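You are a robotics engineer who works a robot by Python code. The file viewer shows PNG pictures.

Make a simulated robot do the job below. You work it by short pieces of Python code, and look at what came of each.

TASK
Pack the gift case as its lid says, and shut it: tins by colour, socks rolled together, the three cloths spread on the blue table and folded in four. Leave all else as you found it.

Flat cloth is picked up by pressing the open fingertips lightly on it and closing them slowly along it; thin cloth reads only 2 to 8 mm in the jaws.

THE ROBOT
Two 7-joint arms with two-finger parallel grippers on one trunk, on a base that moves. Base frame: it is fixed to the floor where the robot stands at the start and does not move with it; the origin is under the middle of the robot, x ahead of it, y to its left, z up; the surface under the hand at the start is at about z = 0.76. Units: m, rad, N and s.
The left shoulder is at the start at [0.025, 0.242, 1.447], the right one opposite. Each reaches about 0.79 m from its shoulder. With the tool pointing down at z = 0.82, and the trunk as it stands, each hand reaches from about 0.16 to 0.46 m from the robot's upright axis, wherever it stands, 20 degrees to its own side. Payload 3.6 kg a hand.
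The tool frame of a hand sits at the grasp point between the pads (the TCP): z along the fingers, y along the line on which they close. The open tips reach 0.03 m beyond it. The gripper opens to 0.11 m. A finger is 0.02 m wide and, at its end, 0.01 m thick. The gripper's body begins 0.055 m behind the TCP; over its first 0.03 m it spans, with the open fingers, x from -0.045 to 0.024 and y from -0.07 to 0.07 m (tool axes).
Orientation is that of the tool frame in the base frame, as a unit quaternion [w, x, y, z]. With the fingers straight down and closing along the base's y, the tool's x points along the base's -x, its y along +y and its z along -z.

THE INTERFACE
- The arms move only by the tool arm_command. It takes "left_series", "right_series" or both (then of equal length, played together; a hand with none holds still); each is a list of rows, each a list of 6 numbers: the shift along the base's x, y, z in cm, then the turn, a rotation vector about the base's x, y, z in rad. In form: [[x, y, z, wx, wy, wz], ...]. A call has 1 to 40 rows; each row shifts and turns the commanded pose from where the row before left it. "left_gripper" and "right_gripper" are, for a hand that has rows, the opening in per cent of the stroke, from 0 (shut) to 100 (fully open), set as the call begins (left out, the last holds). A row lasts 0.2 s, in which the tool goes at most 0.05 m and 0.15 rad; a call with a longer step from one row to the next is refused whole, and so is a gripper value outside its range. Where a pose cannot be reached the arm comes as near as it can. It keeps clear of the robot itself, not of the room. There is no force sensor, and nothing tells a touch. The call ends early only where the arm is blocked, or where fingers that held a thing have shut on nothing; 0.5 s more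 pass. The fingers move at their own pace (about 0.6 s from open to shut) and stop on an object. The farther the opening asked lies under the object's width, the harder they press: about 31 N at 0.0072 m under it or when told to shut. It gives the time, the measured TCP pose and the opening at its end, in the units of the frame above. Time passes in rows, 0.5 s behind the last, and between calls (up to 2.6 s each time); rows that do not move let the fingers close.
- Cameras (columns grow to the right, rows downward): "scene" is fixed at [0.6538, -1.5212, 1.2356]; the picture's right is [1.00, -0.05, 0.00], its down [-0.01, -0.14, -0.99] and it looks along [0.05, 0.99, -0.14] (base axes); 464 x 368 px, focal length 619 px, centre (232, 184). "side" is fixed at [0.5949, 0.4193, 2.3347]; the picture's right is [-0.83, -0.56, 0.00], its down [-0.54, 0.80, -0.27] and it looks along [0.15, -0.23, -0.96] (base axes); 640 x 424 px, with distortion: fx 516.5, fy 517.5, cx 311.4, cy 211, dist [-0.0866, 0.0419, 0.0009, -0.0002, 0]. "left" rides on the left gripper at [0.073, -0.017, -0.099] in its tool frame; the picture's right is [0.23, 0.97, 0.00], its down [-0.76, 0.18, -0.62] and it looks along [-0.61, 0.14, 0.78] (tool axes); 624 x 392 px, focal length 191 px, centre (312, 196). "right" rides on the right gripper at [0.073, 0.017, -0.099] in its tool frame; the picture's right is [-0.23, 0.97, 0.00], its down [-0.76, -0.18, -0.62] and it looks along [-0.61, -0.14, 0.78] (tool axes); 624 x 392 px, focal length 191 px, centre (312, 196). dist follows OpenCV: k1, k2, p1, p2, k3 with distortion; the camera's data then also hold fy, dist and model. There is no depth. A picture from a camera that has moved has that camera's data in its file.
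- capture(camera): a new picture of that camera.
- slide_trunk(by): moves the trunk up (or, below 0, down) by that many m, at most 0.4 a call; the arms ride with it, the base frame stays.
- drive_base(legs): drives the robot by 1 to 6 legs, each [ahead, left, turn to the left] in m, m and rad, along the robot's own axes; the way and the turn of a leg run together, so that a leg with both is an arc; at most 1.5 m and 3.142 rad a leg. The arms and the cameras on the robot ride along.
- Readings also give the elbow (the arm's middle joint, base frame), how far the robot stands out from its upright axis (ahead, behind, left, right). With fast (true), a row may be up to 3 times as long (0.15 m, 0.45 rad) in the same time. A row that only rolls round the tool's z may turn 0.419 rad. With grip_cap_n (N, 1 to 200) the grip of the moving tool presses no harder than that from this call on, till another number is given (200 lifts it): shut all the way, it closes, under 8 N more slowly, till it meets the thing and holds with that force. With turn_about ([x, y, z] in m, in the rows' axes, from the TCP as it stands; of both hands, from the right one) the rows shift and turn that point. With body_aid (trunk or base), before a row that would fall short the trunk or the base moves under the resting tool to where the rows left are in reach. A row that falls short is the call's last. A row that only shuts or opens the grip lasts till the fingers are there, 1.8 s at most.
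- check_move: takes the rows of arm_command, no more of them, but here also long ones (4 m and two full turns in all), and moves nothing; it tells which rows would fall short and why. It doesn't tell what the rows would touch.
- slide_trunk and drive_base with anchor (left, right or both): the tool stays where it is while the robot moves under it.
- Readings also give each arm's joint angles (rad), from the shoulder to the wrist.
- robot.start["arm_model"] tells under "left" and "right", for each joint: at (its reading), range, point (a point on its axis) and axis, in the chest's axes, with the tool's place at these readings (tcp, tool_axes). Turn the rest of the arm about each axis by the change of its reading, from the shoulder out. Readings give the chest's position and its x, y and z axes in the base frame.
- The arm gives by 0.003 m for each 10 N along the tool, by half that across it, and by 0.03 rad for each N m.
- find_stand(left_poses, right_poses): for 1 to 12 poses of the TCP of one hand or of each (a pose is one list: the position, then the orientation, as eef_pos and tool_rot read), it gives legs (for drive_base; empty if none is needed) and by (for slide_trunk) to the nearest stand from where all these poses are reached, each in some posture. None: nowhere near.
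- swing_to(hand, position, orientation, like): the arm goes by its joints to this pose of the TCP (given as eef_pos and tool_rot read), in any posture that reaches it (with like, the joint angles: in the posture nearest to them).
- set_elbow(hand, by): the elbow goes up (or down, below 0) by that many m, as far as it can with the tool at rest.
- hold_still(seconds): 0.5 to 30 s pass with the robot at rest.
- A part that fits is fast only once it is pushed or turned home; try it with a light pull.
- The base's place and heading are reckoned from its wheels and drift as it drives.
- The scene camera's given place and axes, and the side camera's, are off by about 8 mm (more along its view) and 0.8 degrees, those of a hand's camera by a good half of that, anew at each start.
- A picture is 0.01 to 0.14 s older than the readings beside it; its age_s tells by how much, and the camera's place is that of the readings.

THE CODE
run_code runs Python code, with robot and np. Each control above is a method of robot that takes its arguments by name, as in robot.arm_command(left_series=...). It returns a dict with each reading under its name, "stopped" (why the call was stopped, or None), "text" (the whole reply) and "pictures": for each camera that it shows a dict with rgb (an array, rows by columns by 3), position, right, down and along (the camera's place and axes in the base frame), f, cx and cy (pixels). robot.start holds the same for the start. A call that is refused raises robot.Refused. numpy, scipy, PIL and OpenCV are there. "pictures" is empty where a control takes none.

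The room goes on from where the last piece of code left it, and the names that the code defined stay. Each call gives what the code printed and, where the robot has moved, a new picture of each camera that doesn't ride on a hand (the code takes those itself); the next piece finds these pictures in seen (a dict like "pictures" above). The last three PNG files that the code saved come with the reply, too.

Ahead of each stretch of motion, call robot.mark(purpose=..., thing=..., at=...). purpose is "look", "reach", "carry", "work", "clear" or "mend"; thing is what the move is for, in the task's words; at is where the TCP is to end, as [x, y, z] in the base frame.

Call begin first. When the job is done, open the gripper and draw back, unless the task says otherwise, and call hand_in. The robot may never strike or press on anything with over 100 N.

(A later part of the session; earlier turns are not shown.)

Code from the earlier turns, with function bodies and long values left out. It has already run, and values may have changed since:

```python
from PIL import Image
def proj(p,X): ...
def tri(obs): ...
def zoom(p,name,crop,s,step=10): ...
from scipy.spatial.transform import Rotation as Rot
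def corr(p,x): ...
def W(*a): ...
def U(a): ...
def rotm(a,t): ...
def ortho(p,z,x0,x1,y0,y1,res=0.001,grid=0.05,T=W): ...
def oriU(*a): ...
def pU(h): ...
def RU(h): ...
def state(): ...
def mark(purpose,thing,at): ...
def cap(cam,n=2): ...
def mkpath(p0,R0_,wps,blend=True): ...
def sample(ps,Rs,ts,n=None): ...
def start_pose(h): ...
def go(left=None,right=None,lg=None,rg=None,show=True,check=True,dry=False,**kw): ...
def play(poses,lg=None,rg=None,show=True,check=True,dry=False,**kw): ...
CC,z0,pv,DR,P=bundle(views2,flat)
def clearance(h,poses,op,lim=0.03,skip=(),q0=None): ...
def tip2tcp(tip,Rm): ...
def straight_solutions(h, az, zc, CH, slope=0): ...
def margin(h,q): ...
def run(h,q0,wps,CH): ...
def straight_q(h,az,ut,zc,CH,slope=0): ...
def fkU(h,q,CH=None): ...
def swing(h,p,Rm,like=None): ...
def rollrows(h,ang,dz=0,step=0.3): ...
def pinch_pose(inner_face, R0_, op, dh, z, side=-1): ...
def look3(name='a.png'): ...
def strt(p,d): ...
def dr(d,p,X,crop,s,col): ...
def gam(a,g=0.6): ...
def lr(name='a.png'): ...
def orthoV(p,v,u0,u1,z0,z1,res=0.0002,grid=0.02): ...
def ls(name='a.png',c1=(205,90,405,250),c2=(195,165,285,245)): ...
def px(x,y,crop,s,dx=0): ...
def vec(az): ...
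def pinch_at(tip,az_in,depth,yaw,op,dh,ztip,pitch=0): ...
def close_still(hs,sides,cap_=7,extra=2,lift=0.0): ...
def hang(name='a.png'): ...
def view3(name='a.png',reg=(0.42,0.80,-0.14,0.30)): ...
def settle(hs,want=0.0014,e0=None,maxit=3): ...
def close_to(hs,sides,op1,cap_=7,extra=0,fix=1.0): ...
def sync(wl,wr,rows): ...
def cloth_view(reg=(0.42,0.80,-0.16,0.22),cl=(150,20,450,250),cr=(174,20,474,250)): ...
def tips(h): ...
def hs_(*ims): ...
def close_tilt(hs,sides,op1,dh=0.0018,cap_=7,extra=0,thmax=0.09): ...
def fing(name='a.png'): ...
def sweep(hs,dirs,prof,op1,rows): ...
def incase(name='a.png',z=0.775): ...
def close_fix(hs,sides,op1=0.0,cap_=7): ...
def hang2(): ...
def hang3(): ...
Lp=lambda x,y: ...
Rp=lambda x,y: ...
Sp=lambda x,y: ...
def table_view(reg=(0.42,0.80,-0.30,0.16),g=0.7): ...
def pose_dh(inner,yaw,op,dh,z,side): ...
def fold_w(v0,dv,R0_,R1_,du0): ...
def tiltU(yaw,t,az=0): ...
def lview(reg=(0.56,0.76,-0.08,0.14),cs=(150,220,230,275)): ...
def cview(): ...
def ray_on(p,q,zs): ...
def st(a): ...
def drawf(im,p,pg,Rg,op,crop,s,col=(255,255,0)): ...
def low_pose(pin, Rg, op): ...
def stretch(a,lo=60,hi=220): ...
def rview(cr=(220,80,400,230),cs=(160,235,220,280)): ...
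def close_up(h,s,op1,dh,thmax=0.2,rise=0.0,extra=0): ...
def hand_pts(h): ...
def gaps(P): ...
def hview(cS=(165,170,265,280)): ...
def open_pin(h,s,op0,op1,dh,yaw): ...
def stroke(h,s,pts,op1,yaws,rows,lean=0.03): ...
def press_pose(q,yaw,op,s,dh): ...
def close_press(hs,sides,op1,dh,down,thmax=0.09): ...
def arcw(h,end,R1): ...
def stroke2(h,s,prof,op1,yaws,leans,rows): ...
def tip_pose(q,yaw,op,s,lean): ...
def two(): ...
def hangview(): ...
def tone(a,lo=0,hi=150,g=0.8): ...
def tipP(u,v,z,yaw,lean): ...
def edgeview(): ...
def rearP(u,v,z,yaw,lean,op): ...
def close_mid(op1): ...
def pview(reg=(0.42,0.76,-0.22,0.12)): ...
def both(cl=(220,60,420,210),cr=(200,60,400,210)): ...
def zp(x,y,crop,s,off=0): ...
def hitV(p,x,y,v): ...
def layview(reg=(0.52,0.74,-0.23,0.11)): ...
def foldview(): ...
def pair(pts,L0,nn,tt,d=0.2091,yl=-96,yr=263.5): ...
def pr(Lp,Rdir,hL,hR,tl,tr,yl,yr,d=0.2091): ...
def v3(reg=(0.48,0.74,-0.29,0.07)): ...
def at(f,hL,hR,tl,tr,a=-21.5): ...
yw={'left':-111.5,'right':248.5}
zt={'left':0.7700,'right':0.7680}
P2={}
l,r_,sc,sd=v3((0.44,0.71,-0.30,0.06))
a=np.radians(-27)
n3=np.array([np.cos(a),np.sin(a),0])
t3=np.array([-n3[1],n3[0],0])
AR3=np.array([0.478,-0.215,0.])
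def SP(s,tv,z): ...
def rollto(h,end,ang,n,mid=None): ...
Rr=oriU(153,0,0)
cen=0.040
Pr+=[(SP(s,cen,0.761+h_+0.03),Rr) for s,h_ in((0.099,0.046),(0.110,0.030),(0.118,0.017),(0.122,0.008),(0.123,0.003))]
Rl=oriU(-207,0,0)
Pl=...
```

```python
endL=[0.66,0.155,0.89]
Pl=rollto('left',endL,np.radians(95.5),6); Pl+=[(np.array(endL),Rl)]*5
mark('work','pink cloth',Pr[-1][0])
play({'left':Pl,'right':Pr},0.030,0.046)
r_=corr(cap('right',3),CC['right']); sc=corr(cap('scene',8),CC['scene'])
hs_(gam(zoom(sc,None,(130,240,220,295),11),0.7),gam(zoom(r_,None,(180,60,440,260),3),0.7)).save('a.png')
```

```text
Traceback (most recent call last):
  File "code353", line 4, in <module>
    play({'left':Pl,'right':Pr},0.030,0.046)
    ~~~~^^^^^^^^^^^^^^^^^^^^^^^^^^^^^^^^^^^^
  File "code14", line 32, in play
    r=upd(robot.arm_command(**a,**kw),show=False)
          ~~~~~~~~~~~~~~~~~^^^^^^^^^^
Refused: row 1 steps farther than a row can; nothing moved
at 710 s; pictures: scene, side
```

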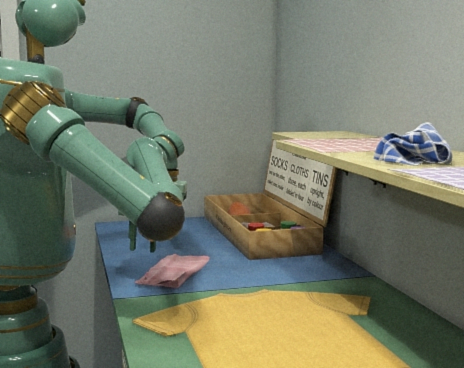

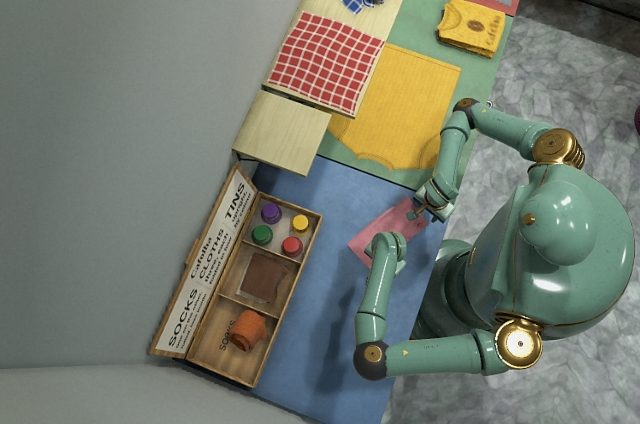

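```python
Pr=sample(*mkpath(*start_pose('right'),[(SP(0.085,cen,0.862),Rr)]),n=12)+Pr[6:]
Pl=sample(*mkpath(*start_pose('left'),[(np.array(endL),Rl)]),n=12); Pl+=[Pl[-1]]*5
print(min(gaps({'left':Pl,'right':Pr})))
play({'left':Pl,'right':Pr},0.030,0.046)
r_=corr(cap('right',3),CC['right']); sc=corr(cap('scene',8),CC['scene'])
hs_(gam(zoom(sc,None,(130,240,220,295),11),0.7),gam(zoom(r_,None,(180,60,440,260),3),0.7)).save('a.png')
```

```text
0.078
left err mm [ 0.1  1.9 -0.8] rot [-0.002  0.001  0.002]
right err mm [-0.2 -1.2 -0.3] rot [-0.001 -0.004 -0.002]
t 713.7 base [ 0.1876 -0.1346] 2.0 chest [ 0.2476 -0.1314  1.1712] out [0.58, 0.31, 0.54, 0.45]
  left [0.6601 0.1569 0.8892] z [-0. -0. -1.] y [-0.45 -0.89  0.  ] open 0.0297 elbow [0.47 0.34 1.19] q [ 1.91  0.88 -2.1   1.82 -1.94  1.38  0.01]
  right [ 0.6055 -0.2364  0.7937] z [ 0. -0. -1.] y [-0.46 -0.89 -0.  ] open 0.0462 elbow [ 0.49 -0.5   0.98] q [ 0.98  0.55 -1.27  1.88  1.6  -2.   -0.75]
at 714 s; pictures: scene, side, a.png
```

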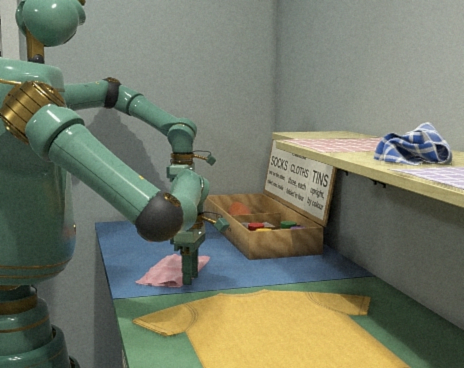

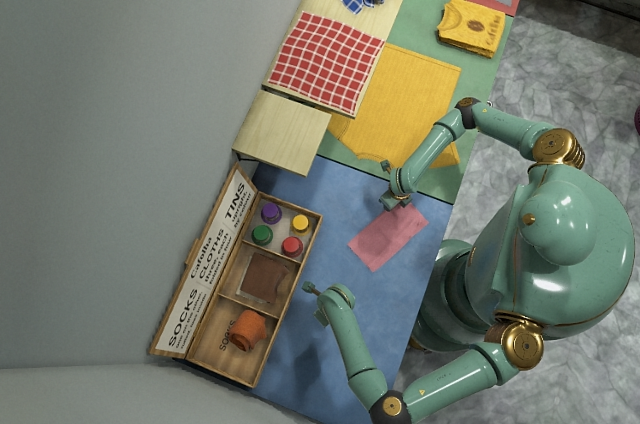

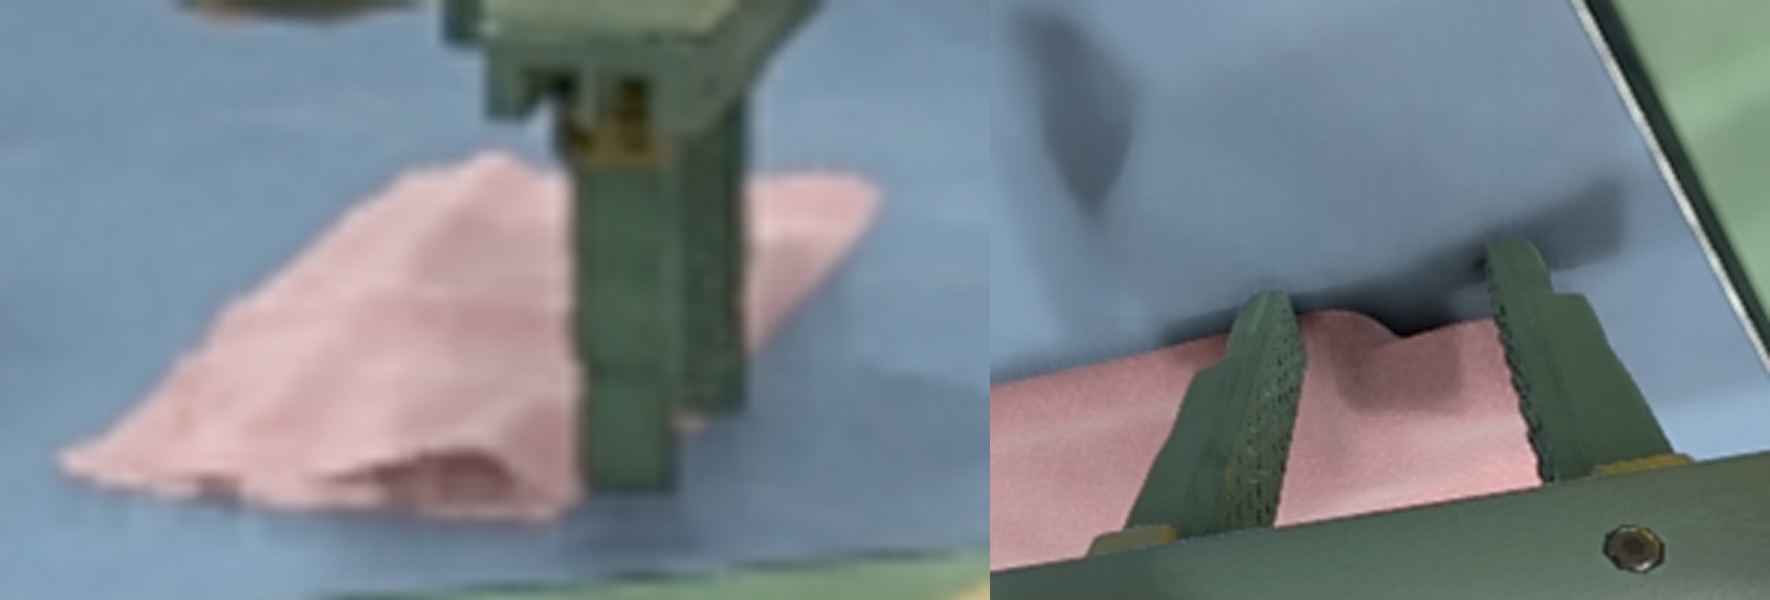

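```python
mark('reach','pink cloth',SP(0.058,0.008,0.79))
go(right=[(SP(0.122,cen,0.815),Rr,0.025),(SP(0.085,0.015,0.835),Rr,0.03),(SP(0.062,0.006,0.832),Rr,0.03)],rg=0.030)
r_=corr(cap('right',4),CC['right']); sc=corr(cap('scene',10),CC['scene']); sd=corr(cap('side',4),CC['side'])
hs_(gam(zoom(sc,None,(128,245,218,295),13),0.7),gam(zoom(r_,None,(200,40,420,240),3),0.7)).save('a.png')
reg=(0.44,0.71,-0.31,0.03)
hs_(gam(ortho(sd,0.763,*reg,res=0.00036),0.7),gam(ortho(r_,0.765,*reg,res=0.00036),0.7)).save('b.png')
```

```text
right err mm [-0.4 -1.2 -0.9] rot [ 0.001 -0.003 -0.004]
t 715.1 base [ 0.1876 -0.1346] 2.0 chest [ 0.2478 -0.1314  1.1708] out [0.58, 0.31, 0.54, 0.47]
  left [0.6602 0.1569 0.8891] z [-0. -0. -1.] y [-0.45 -0.89  0.  ] open 0.0297 elbow [0.47 0.34 1.19] q [ 1.91  0.88 -2.1   1.82 -1.94  1.38  0.02]
  right [ 0.5355 -0.239   0.8311] z [ 0.  0. -1.] y [-0.46 -0.89 -0.  ] open 0.0303 elbow [ 0.49 -0.52  1.  ] q [ 1.02  0.62 -1.35  2.19  1.71 -2.12 -0.44]
at 715 s; pictures: scene, side, a.png, b.png
```

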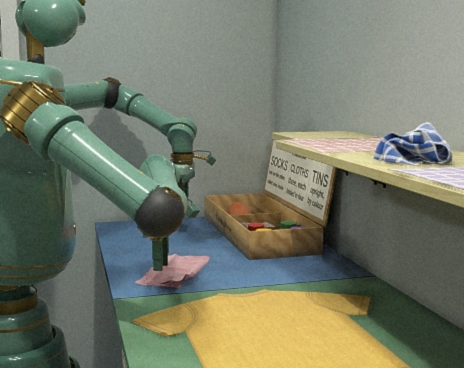

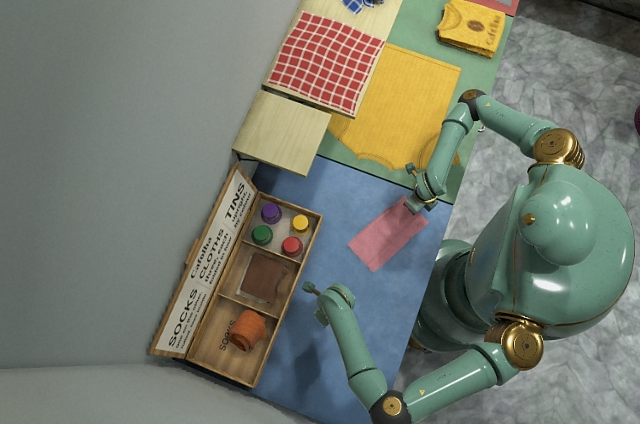

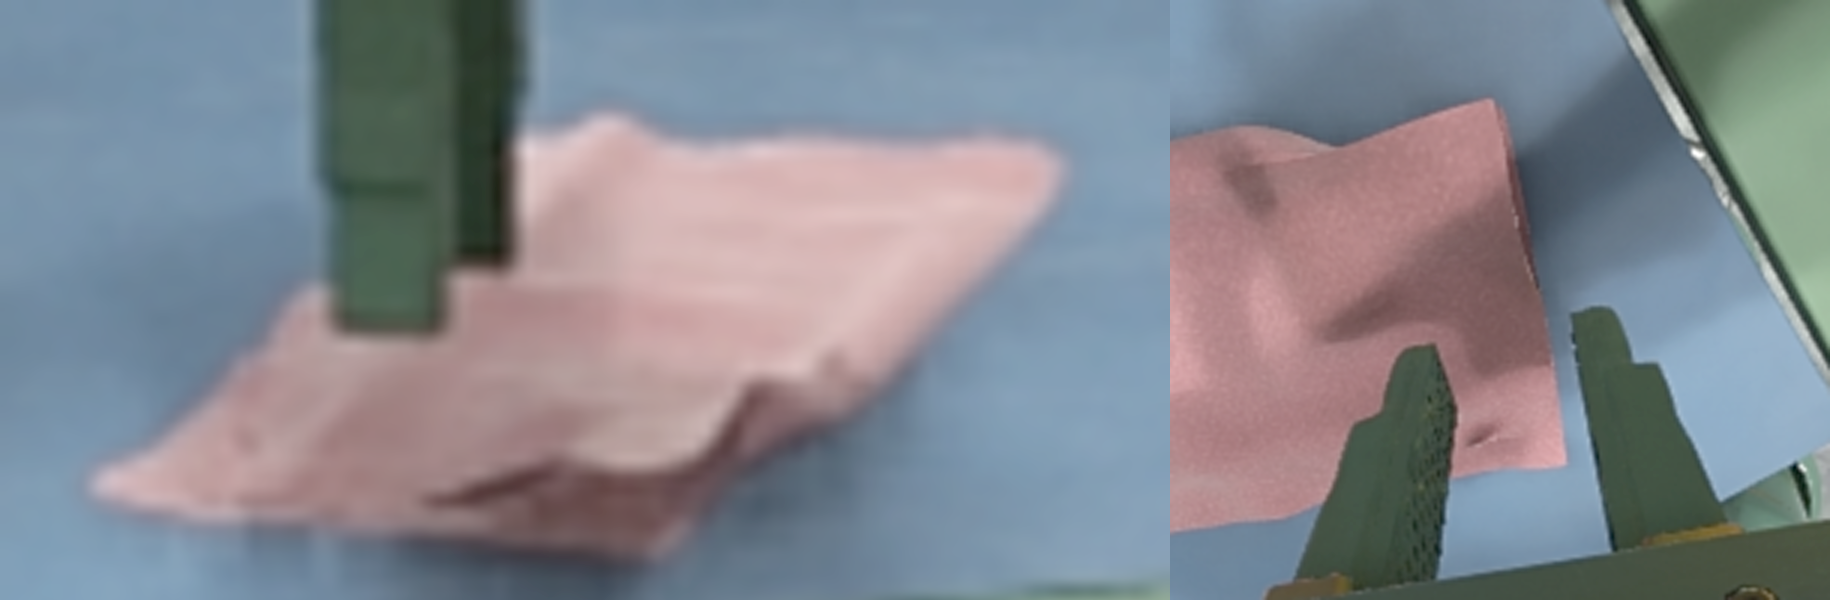

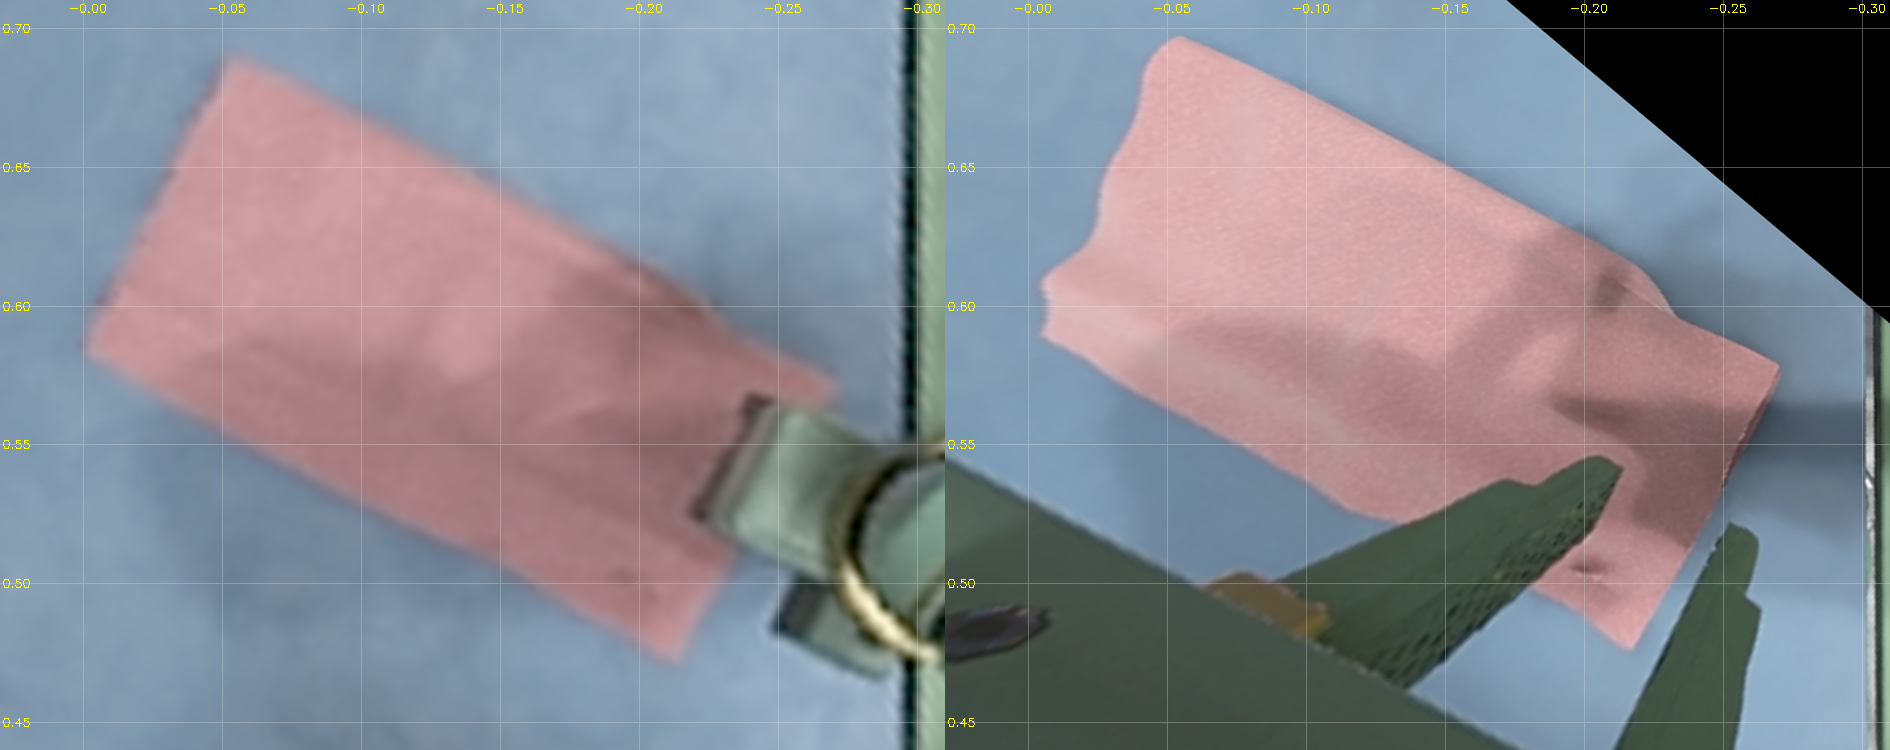

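```python
E=np.array([0.5305,-0.2455])
p,Rm,sR=pinch_at(E,62.5,0.0235,152.5,0.030,0.0015,0.7605); print(p,sR)
mark('reach','pink cloth',p)
go(right=[(p+[0,0,0.012],Rm,0.02),(p,Rm,0.007)],rg=0.030)
settle(['right'],want=0.0025,e0={'left':-0.0007,'right':-0.0009})
r_=corr(cap('right',4),CC['right']); sc=corr(cap('scene',10),CC['scene'])
hs_(gam(zoom(sc,None,(128,245,218,295),11),0.7),gam(zoom(r_,None,(240,80,380,200),6),0.7)).save('a.png'); state()
```

```text
[ 0.5339 -0.2389  0.7899] -1
right err mm [ 0.3 -0.8  0.5] rot [-0.004 -0.008 -0.   ]
t 716.3 base [ 0.1876 -0.1346] 2.0 chest [ 0.2476 -0.1314  1.1709] out [0.58, 0.31, 0.54, 0.47]
  left [0.66   0.1569 0.8892] z [-0. -0. -1.] y [-0.45 -0.89  0.  ] open 0.0297 elbow [0.47 0.34 1.19] q [ 1.91  0.88 -2.1   1.82 -1.94  1.38  0.02]
  right [ 0.5343 -0.2397  0.7904] z [ 0.02  0.03 -1.  ] y [-0.46 -0.89 -0.04] open 0.03 elbow [ 0.47 -0.53  0.97] q [ 0.9   0.63 -1.34  2.14  1.5  -2.   -0.58]
give mm {'right': np.float64(1.4)}
give mm {'right': np.float64(2.5)}
t 716.8 base [ 0.1876 -0.1347] 2.0 chest [ 0.2472 -0.1315  1.171 ] out [0.58, 0.31, 0.54, 0.47]
  left [0.6597 0.1569 0.8893] z [-0. -0. -1.] y [-0.45 -0.89  0.  ] open 0.0297 elbow [0.47 0.34 1.19] q [ 1.91  0.88 -2.1   1.82 -1.94  1.38  0.02]
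  right [ 0.5342 -0.2395  0.7904] z [ 0.02  0.03 -1.  ] y [-0.46 -0.89 -0.04] open 0.03 elbow [ 0.47 -0.53  0.97] q [ 0.89  0.63 -1.33  2.14  1.5  -2.   -0.58]
at 717 s; pictures: scene, side, a.png
```

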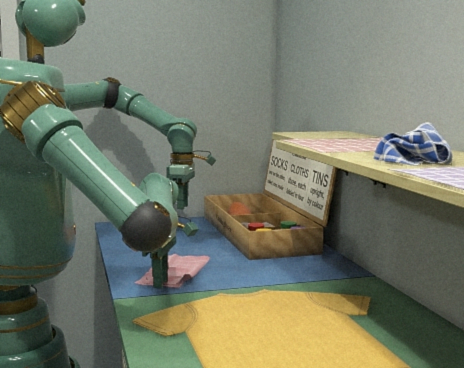

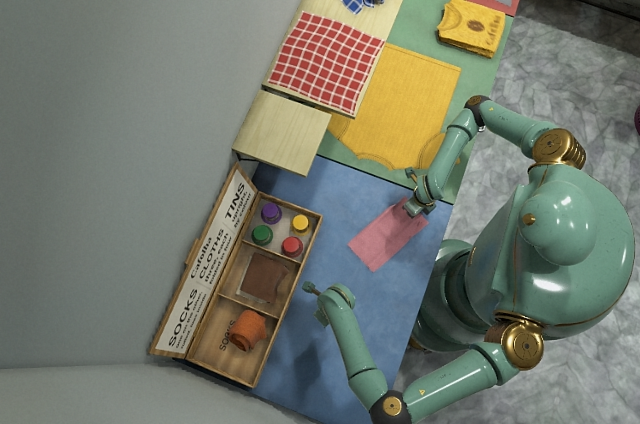

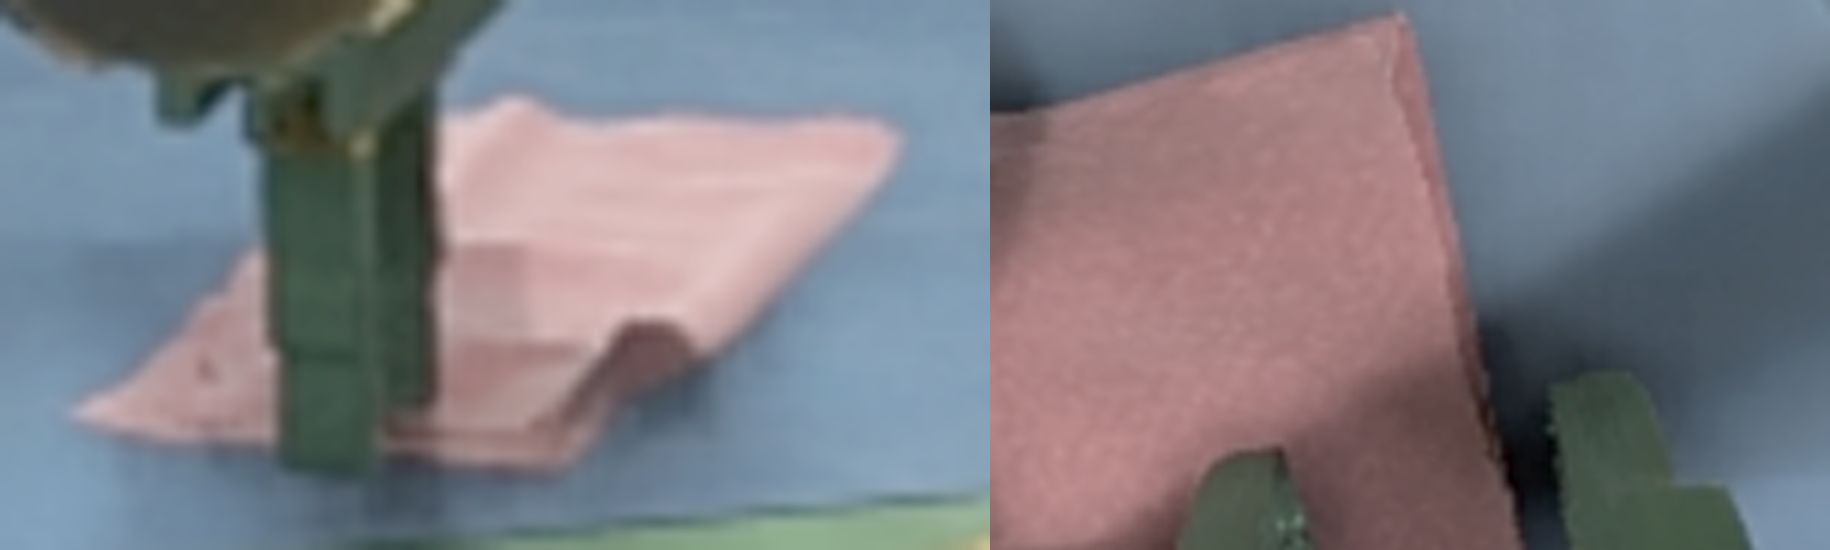

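```python
mark('work','pink cloth',pU('right')+t3*0.012)
try:
    close_tilt(['right'],{'right':sR},0.012,dh=0.0012)
except RuntimeError as e: print(e)
r_=corr(cap('right',4),CC['right']); sc=corr(cap('scene',10),CC['scene'])
hs_(gam(zoom(sc,None,(128,245,218,295),11),0.7),gam(zoom(r_,None,(250,90,370,200),7),0.7)).save('a.png')
Image.fromarray(np.uint8(gam(zoom(r_,None,(250,90,370,200),9),0.6))).save('b.png')
```

```text
right err mm [-0.3 -0.5  1.7] rot [-0.001 -0.003  0.   ]
t 718.3 base [ 0.1876 -0.1346] 2.0 chest [ 0.2473 -0.1314  1.1709] out [0.58, 0.31, 0.54, 0.46]
  left [0.6598 0.157  0.8892] z [-0. -0. -1.] y [-0.45 -0.89  0.  ] open 0.0297 elbow [0.47 0.34 1.19] q [ 1.91  0.88 -2.1   1.82 -1.94  1.38  0.02]
  right [ 0.5376 -0.2318  0.7907] z [ 0.03  0.04 -1.  ] y [-0.46 -0.89 -0.05] open 0.0105 elbow [ 0.47 -0.52  0.97] q [ 0.9   0.61 -1.33  2.12  1.49 -1.99 -0.58]
at 718 s; pictures: scene, side, a.png, b.png
```

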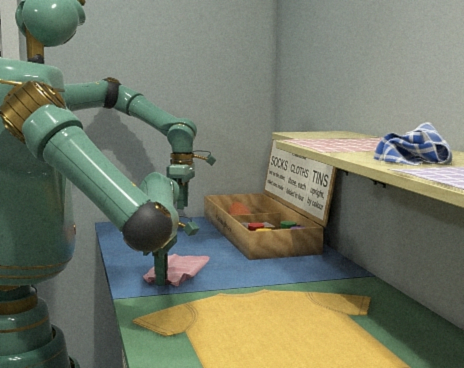

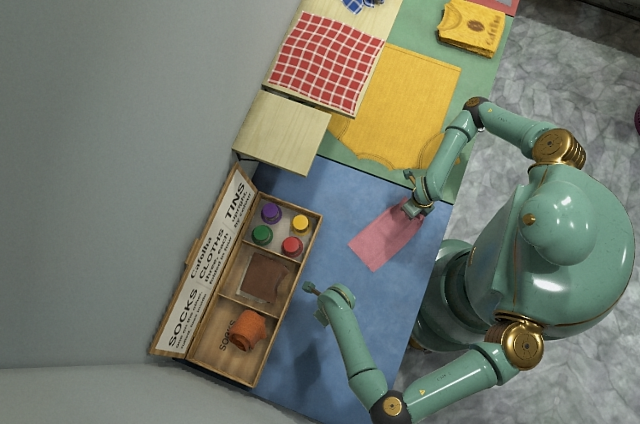

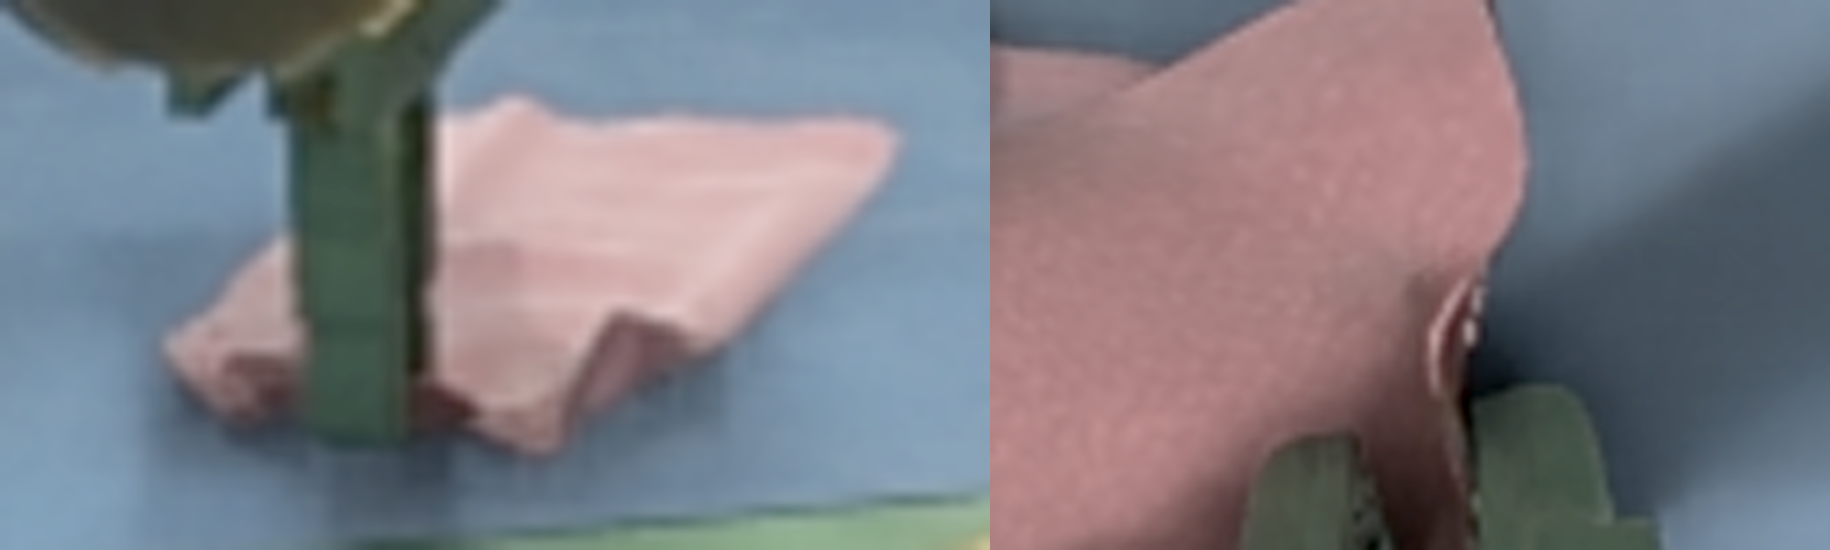

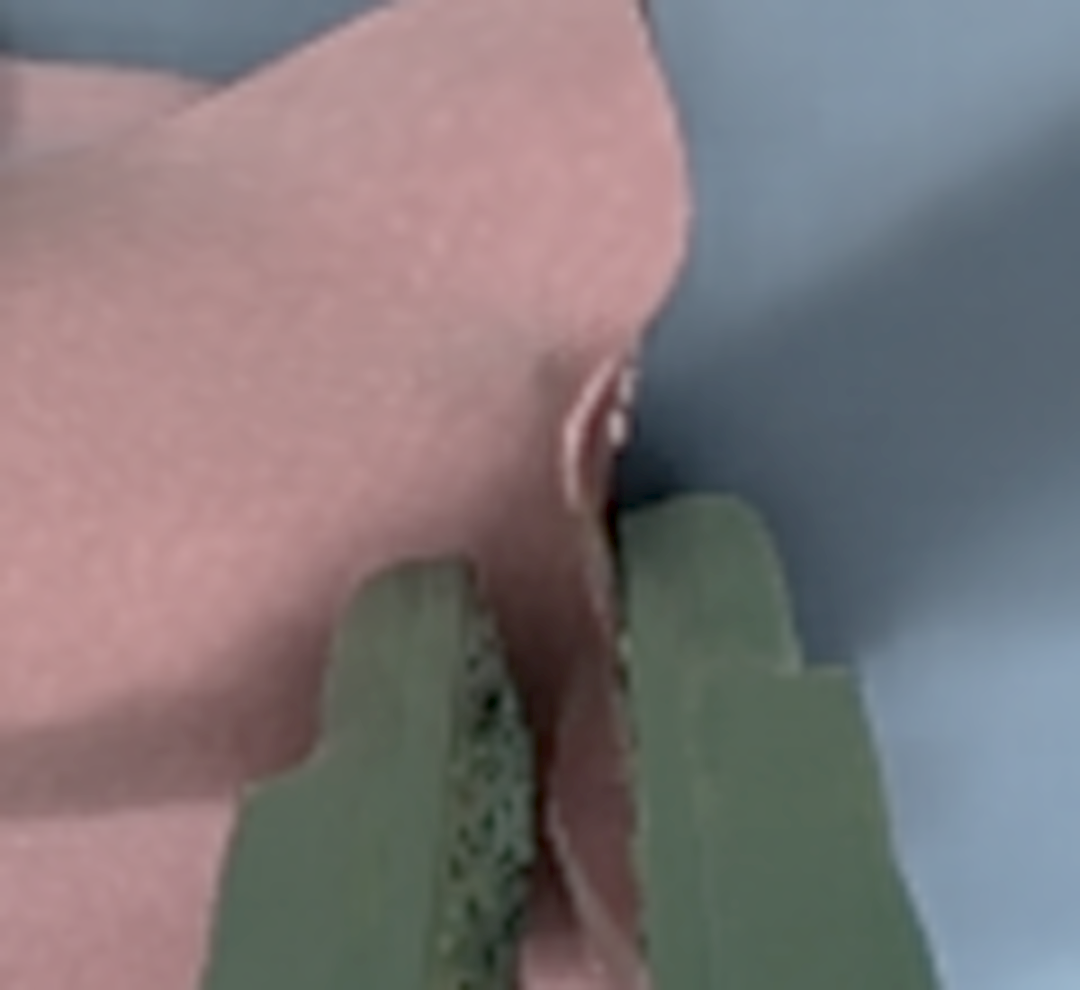

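```python
try:
    close_tilt(['right'],{'right':sR},0.0,dh=0.0008)
except RuntimeError as e: print(e)
r_=corr(cap('right',4),CC['right']); sc=corr(cap('scene',10),CC['scene']); sd=corr(cap('side',4),CC['side'])
hs_(gam(zoom(sc,None,(128,245,218,295),11),0.7),gam(zoom(r_,None,(250,90,370,200),7),0.7)).save('a.png')
hs_(gam(ortho(sd,0.763,*reg,res=0.00036),0.7),gam(zoom(r_,None,(250,90,370,220),6),0.6)).save('b.png')
```

```text
right err mm [-0.1 -0.5  1.7] rot [ 0.    -0.006  0.002]
t 719.5 base [ 0.1876 -0.1346] 2.0 chest [ 0.2472 -0.1315  1.1709] out [0.58, 0.31, 0.54, 0.46]
  left [0.6597 0.1569 0.8893] z [-0. -0. -1.] y [-0.45 -0.89  0.  ] open 0.0297 elbow [0.47 0.34 1.19] q [ 1.91  0.88 -2.1   1.82 -1.94  1.38  0.02]
  right [ 0.5391 -0.2294  0.7909] z [ 0.03  0.04 -1.  ] y [-0.46 -0.89 -0.05] open 0.0027 elbow [ 0.47 -0.52  0.97] q [ 0.9   0.61 -1.33  2.12  1.49 -1.99 -0.59]
at 720 s; pictures: scene, side, a.png, b.png
```

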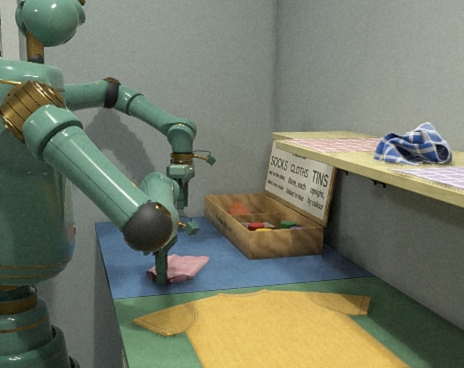

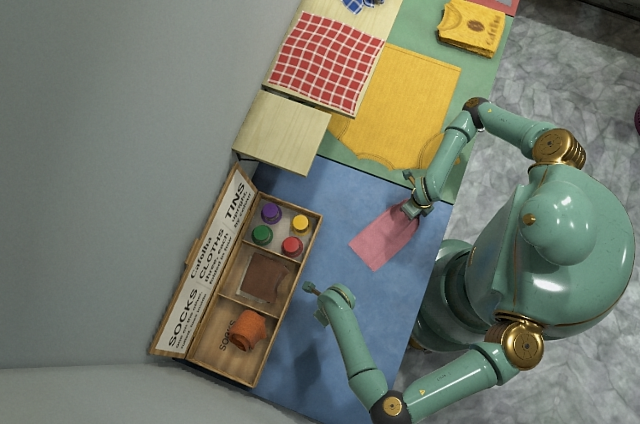

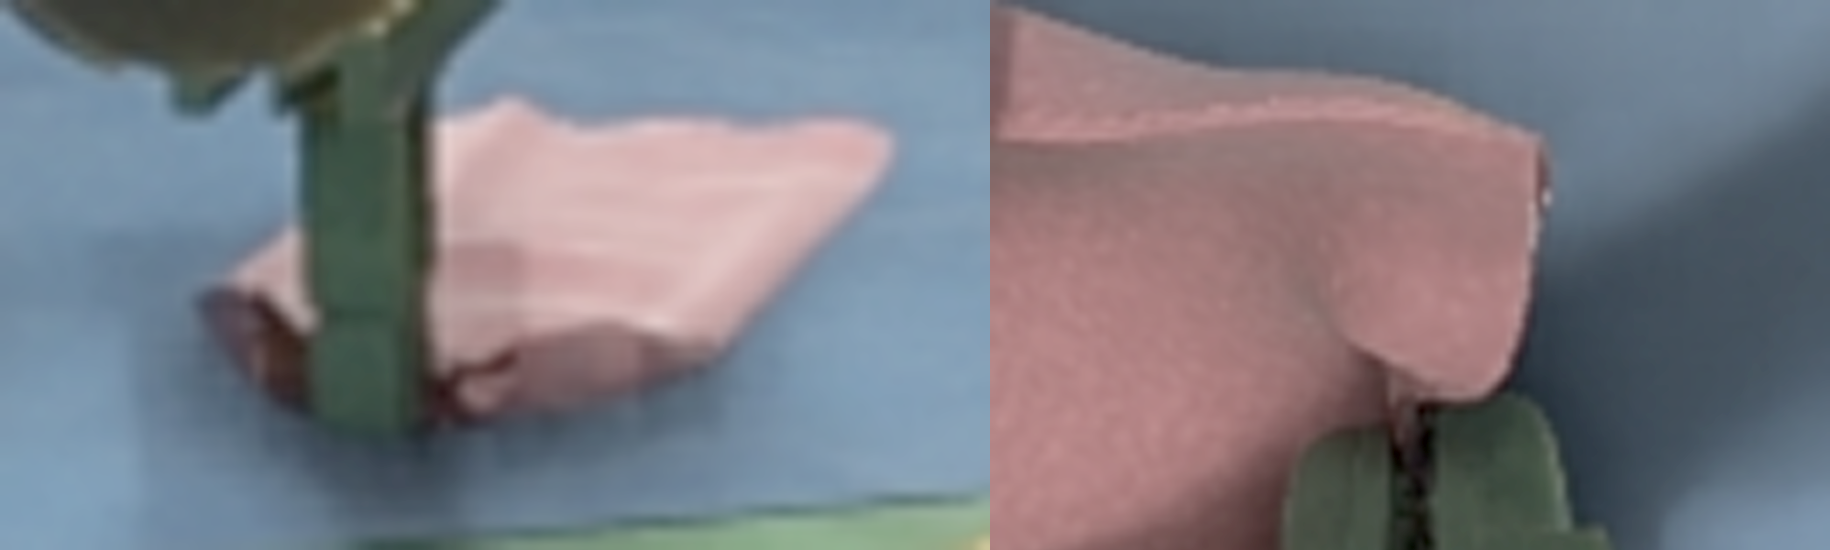

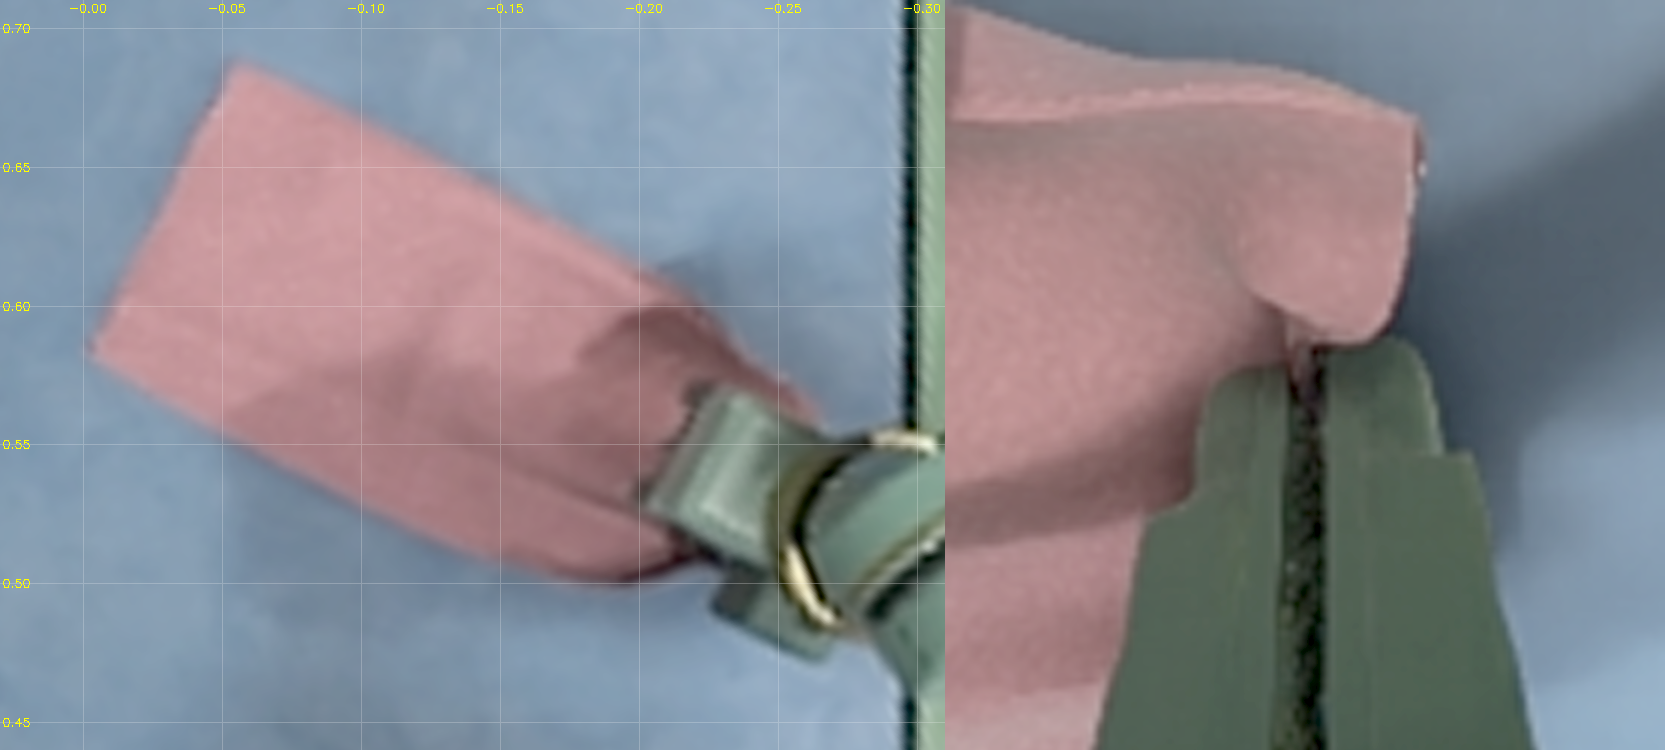

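```python
T0=pU('right')+RU('right')[:,2]*0.03; T0[2]=0.761
EL=np.array([0.640,-0.031,0.761]); d3=(EL-T0); print(np.linalg.norm(d3),np.degrees(np.arctan2(d3[1],d3[0]))); d3/=np.linalg.norm(d3)
def f2(x,h_,lean,yaw=153,lat=0.):
    R1=oriU(yaw,0,0)@rotm([1,0,0],-lean); return (T0+d3*(0.098+x)+n3*lat+[0,0,h_]-R1[:,2]*0.03,R1)
w=[f2(-0.098,0.008,0.04),f2(-0.092,0.026,0.0),f2(-0.074,0.051,0.0),f2(-0.045,0.072,0.0),f2(-0.01,0.081,0.05),f2(0.017,0.077,0.12),f2(0.041,0.063,0.2)]
rest=[f2(0.063,0.043,0.3),f2(0.079,0.025,0.38),f2(0.088,0.014,0.4)]
print(rest[-1][1][:,2],gaps({'left':[start_pose('left')]*10,'right':w+rest}))
o=clearance('right',w+rest,0.003); play({'right':w+rest},dry=True)
```

```text
0.2209792895879136 63.07811596339938
[-0.1768 -0.347  -0.9211] [0.28, 0.276, 0.257, 0.228, 0.186, 0.151, 0.118, 0.071, 0.036, 0.022]
right 10 rows; ik err 0.0002 end q [ 1.24 -0.34 -1.46  0.75  1.9  -2.29 -0.7 ] elbow [ 0.52 -0.23  1.04] {('table', 'hand'): (0.01, 0)}
CHECK 10 rows: every row is in reach
at 720 s; pictures: scene, side
```

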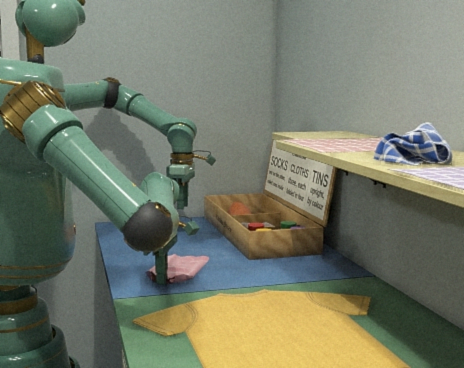

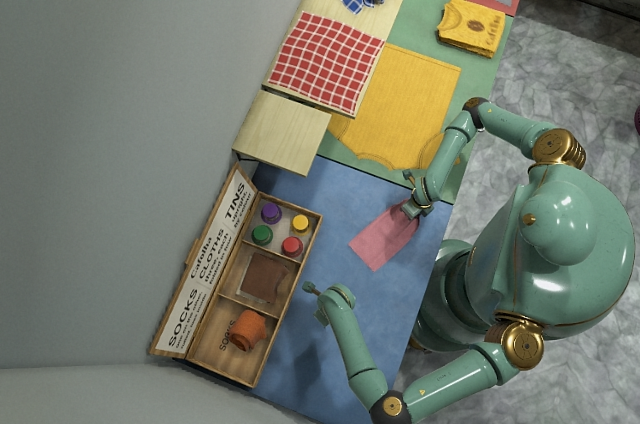

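```python
mark('work','pink cloth',f2(0.088,0.014,0.25)[0])
w=[f2(-0.098,0.008,0.04),f2(-0.092,0.026,0.0),f2(-0.076,0.049,0.0),f2(-0.055,0.067,0.0),f2(-0.032,0.077,0.02),f2(-0.01,0.081,0.05)]
play({'right':w},rg=0,grip_cap_n=10)
def v4(reg=(0.46,0.73,-0.29,0.05)):
    l=corr(cap('left',3),CC['left']); r_=corr(cap('right',3),CC['right']); sc=corr(cap('scene',8),CC['scene']); sd=corr(cap('side',4),CC['side'])
    hs_(gam(zoom(r_,None,(170,30,450,240),4),0.7),gam(zoom(l,None,(330,80,624,392),3),0.7)).save('a.png')
    hs_(gam(ortho(sd,0.763,*reg,res=0.00038),0.7),gam(zoom(sc,None,(138,215,228,288),10),0.7)).save('b.png'); return l,r_,sc,sd
l,r_,sc,sd=v4()
```

```text
right err mm [-0.9 -0.  -0.9] rot [-0.    -0.005 -0.003]
t 721.2 base [ 0.1876 -0.1346] 2.0 chest [ 0.2477 -0.1315  1.171 ] out [0.58, 0.31, 0.54, 0.36]
  left [0.66   0.1568 0.8892] z [-0. -0. -1.] y [-0.45 -0.89  0.  ] open 0.0297 elbow [0.47 0.34 1.19] q [ 1.91  0.88 -2.1   1.82 -1.94  1.38  0.02]
  right [ 0.5796 -0.1483  0.8711] z [-0.02 -0.04 -1.  ] y [-0.46 -0.89  0.05] open 0.0027 elbow [ 0.55 -0.43  1.03] q [ 1.25  0.3  -1.4   1.89  1.94 -2.21 -0.33]
at 721 s; pictures: scene, side, b.png
```

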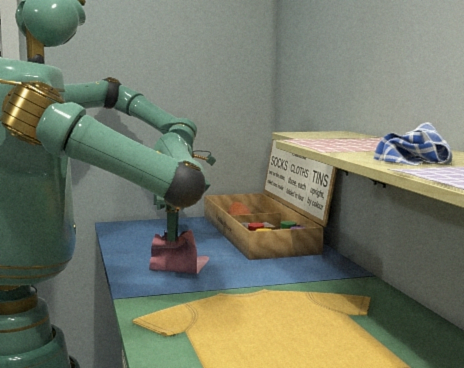

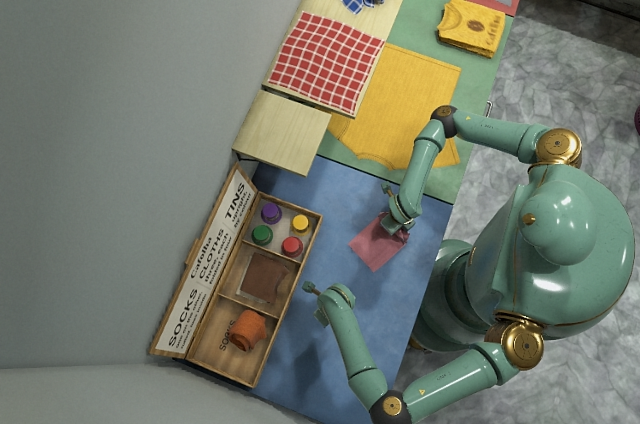

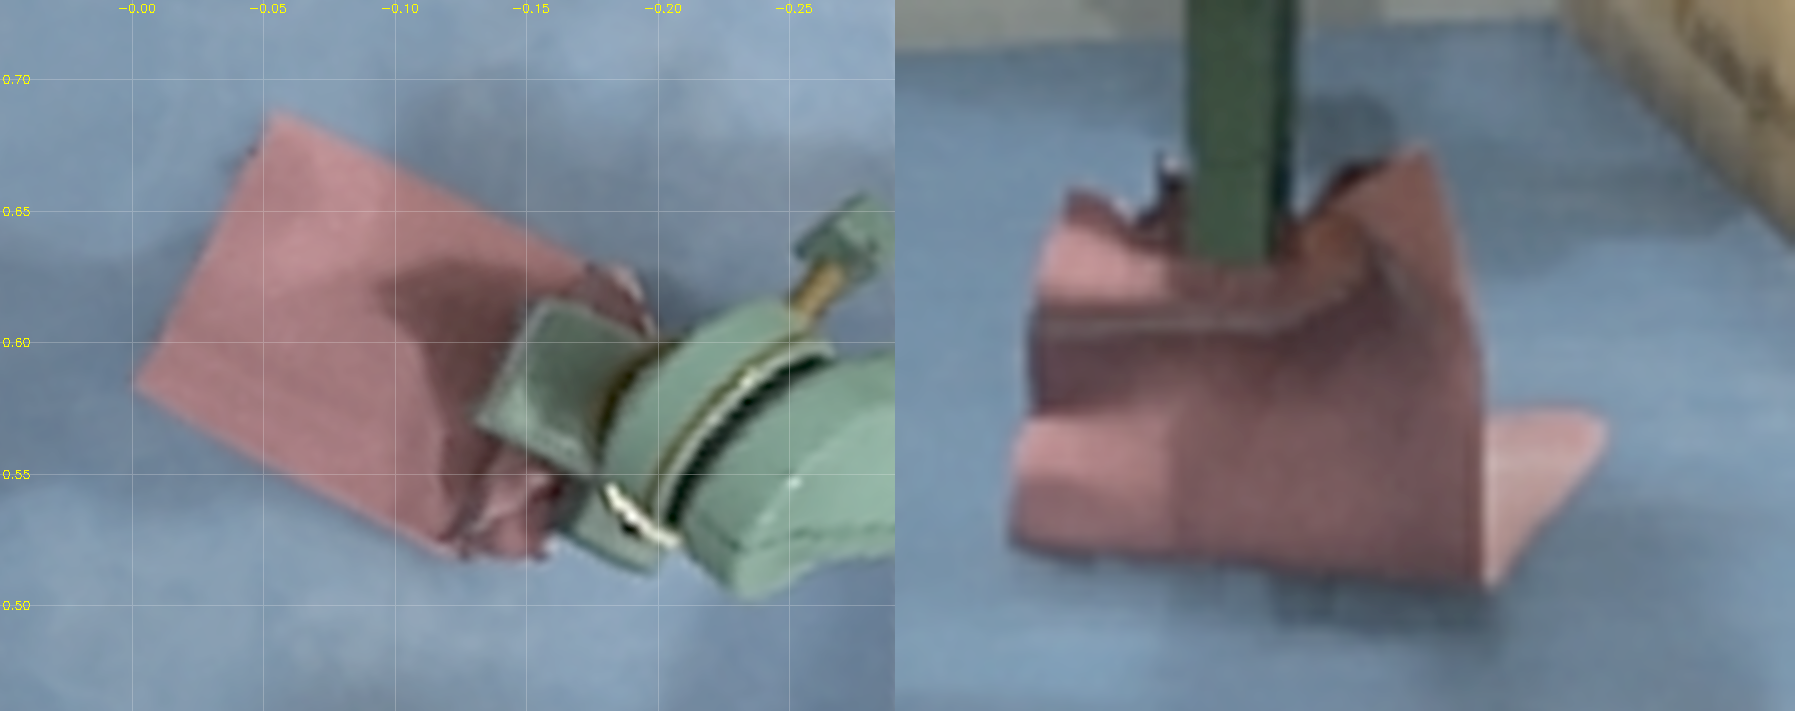

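```python
hs_(gam(zoom(r_,None,(170,10,450,240),4),0.6),gam(zoom(l,None,(344,150,624,380),3),0.7)).save('a.png')
hs_(gam(zoom(l,None,(0,0,624,392),2),0.7)).save('b.png')
```

```text
at 721 s; pictures: a.png, b.png
```

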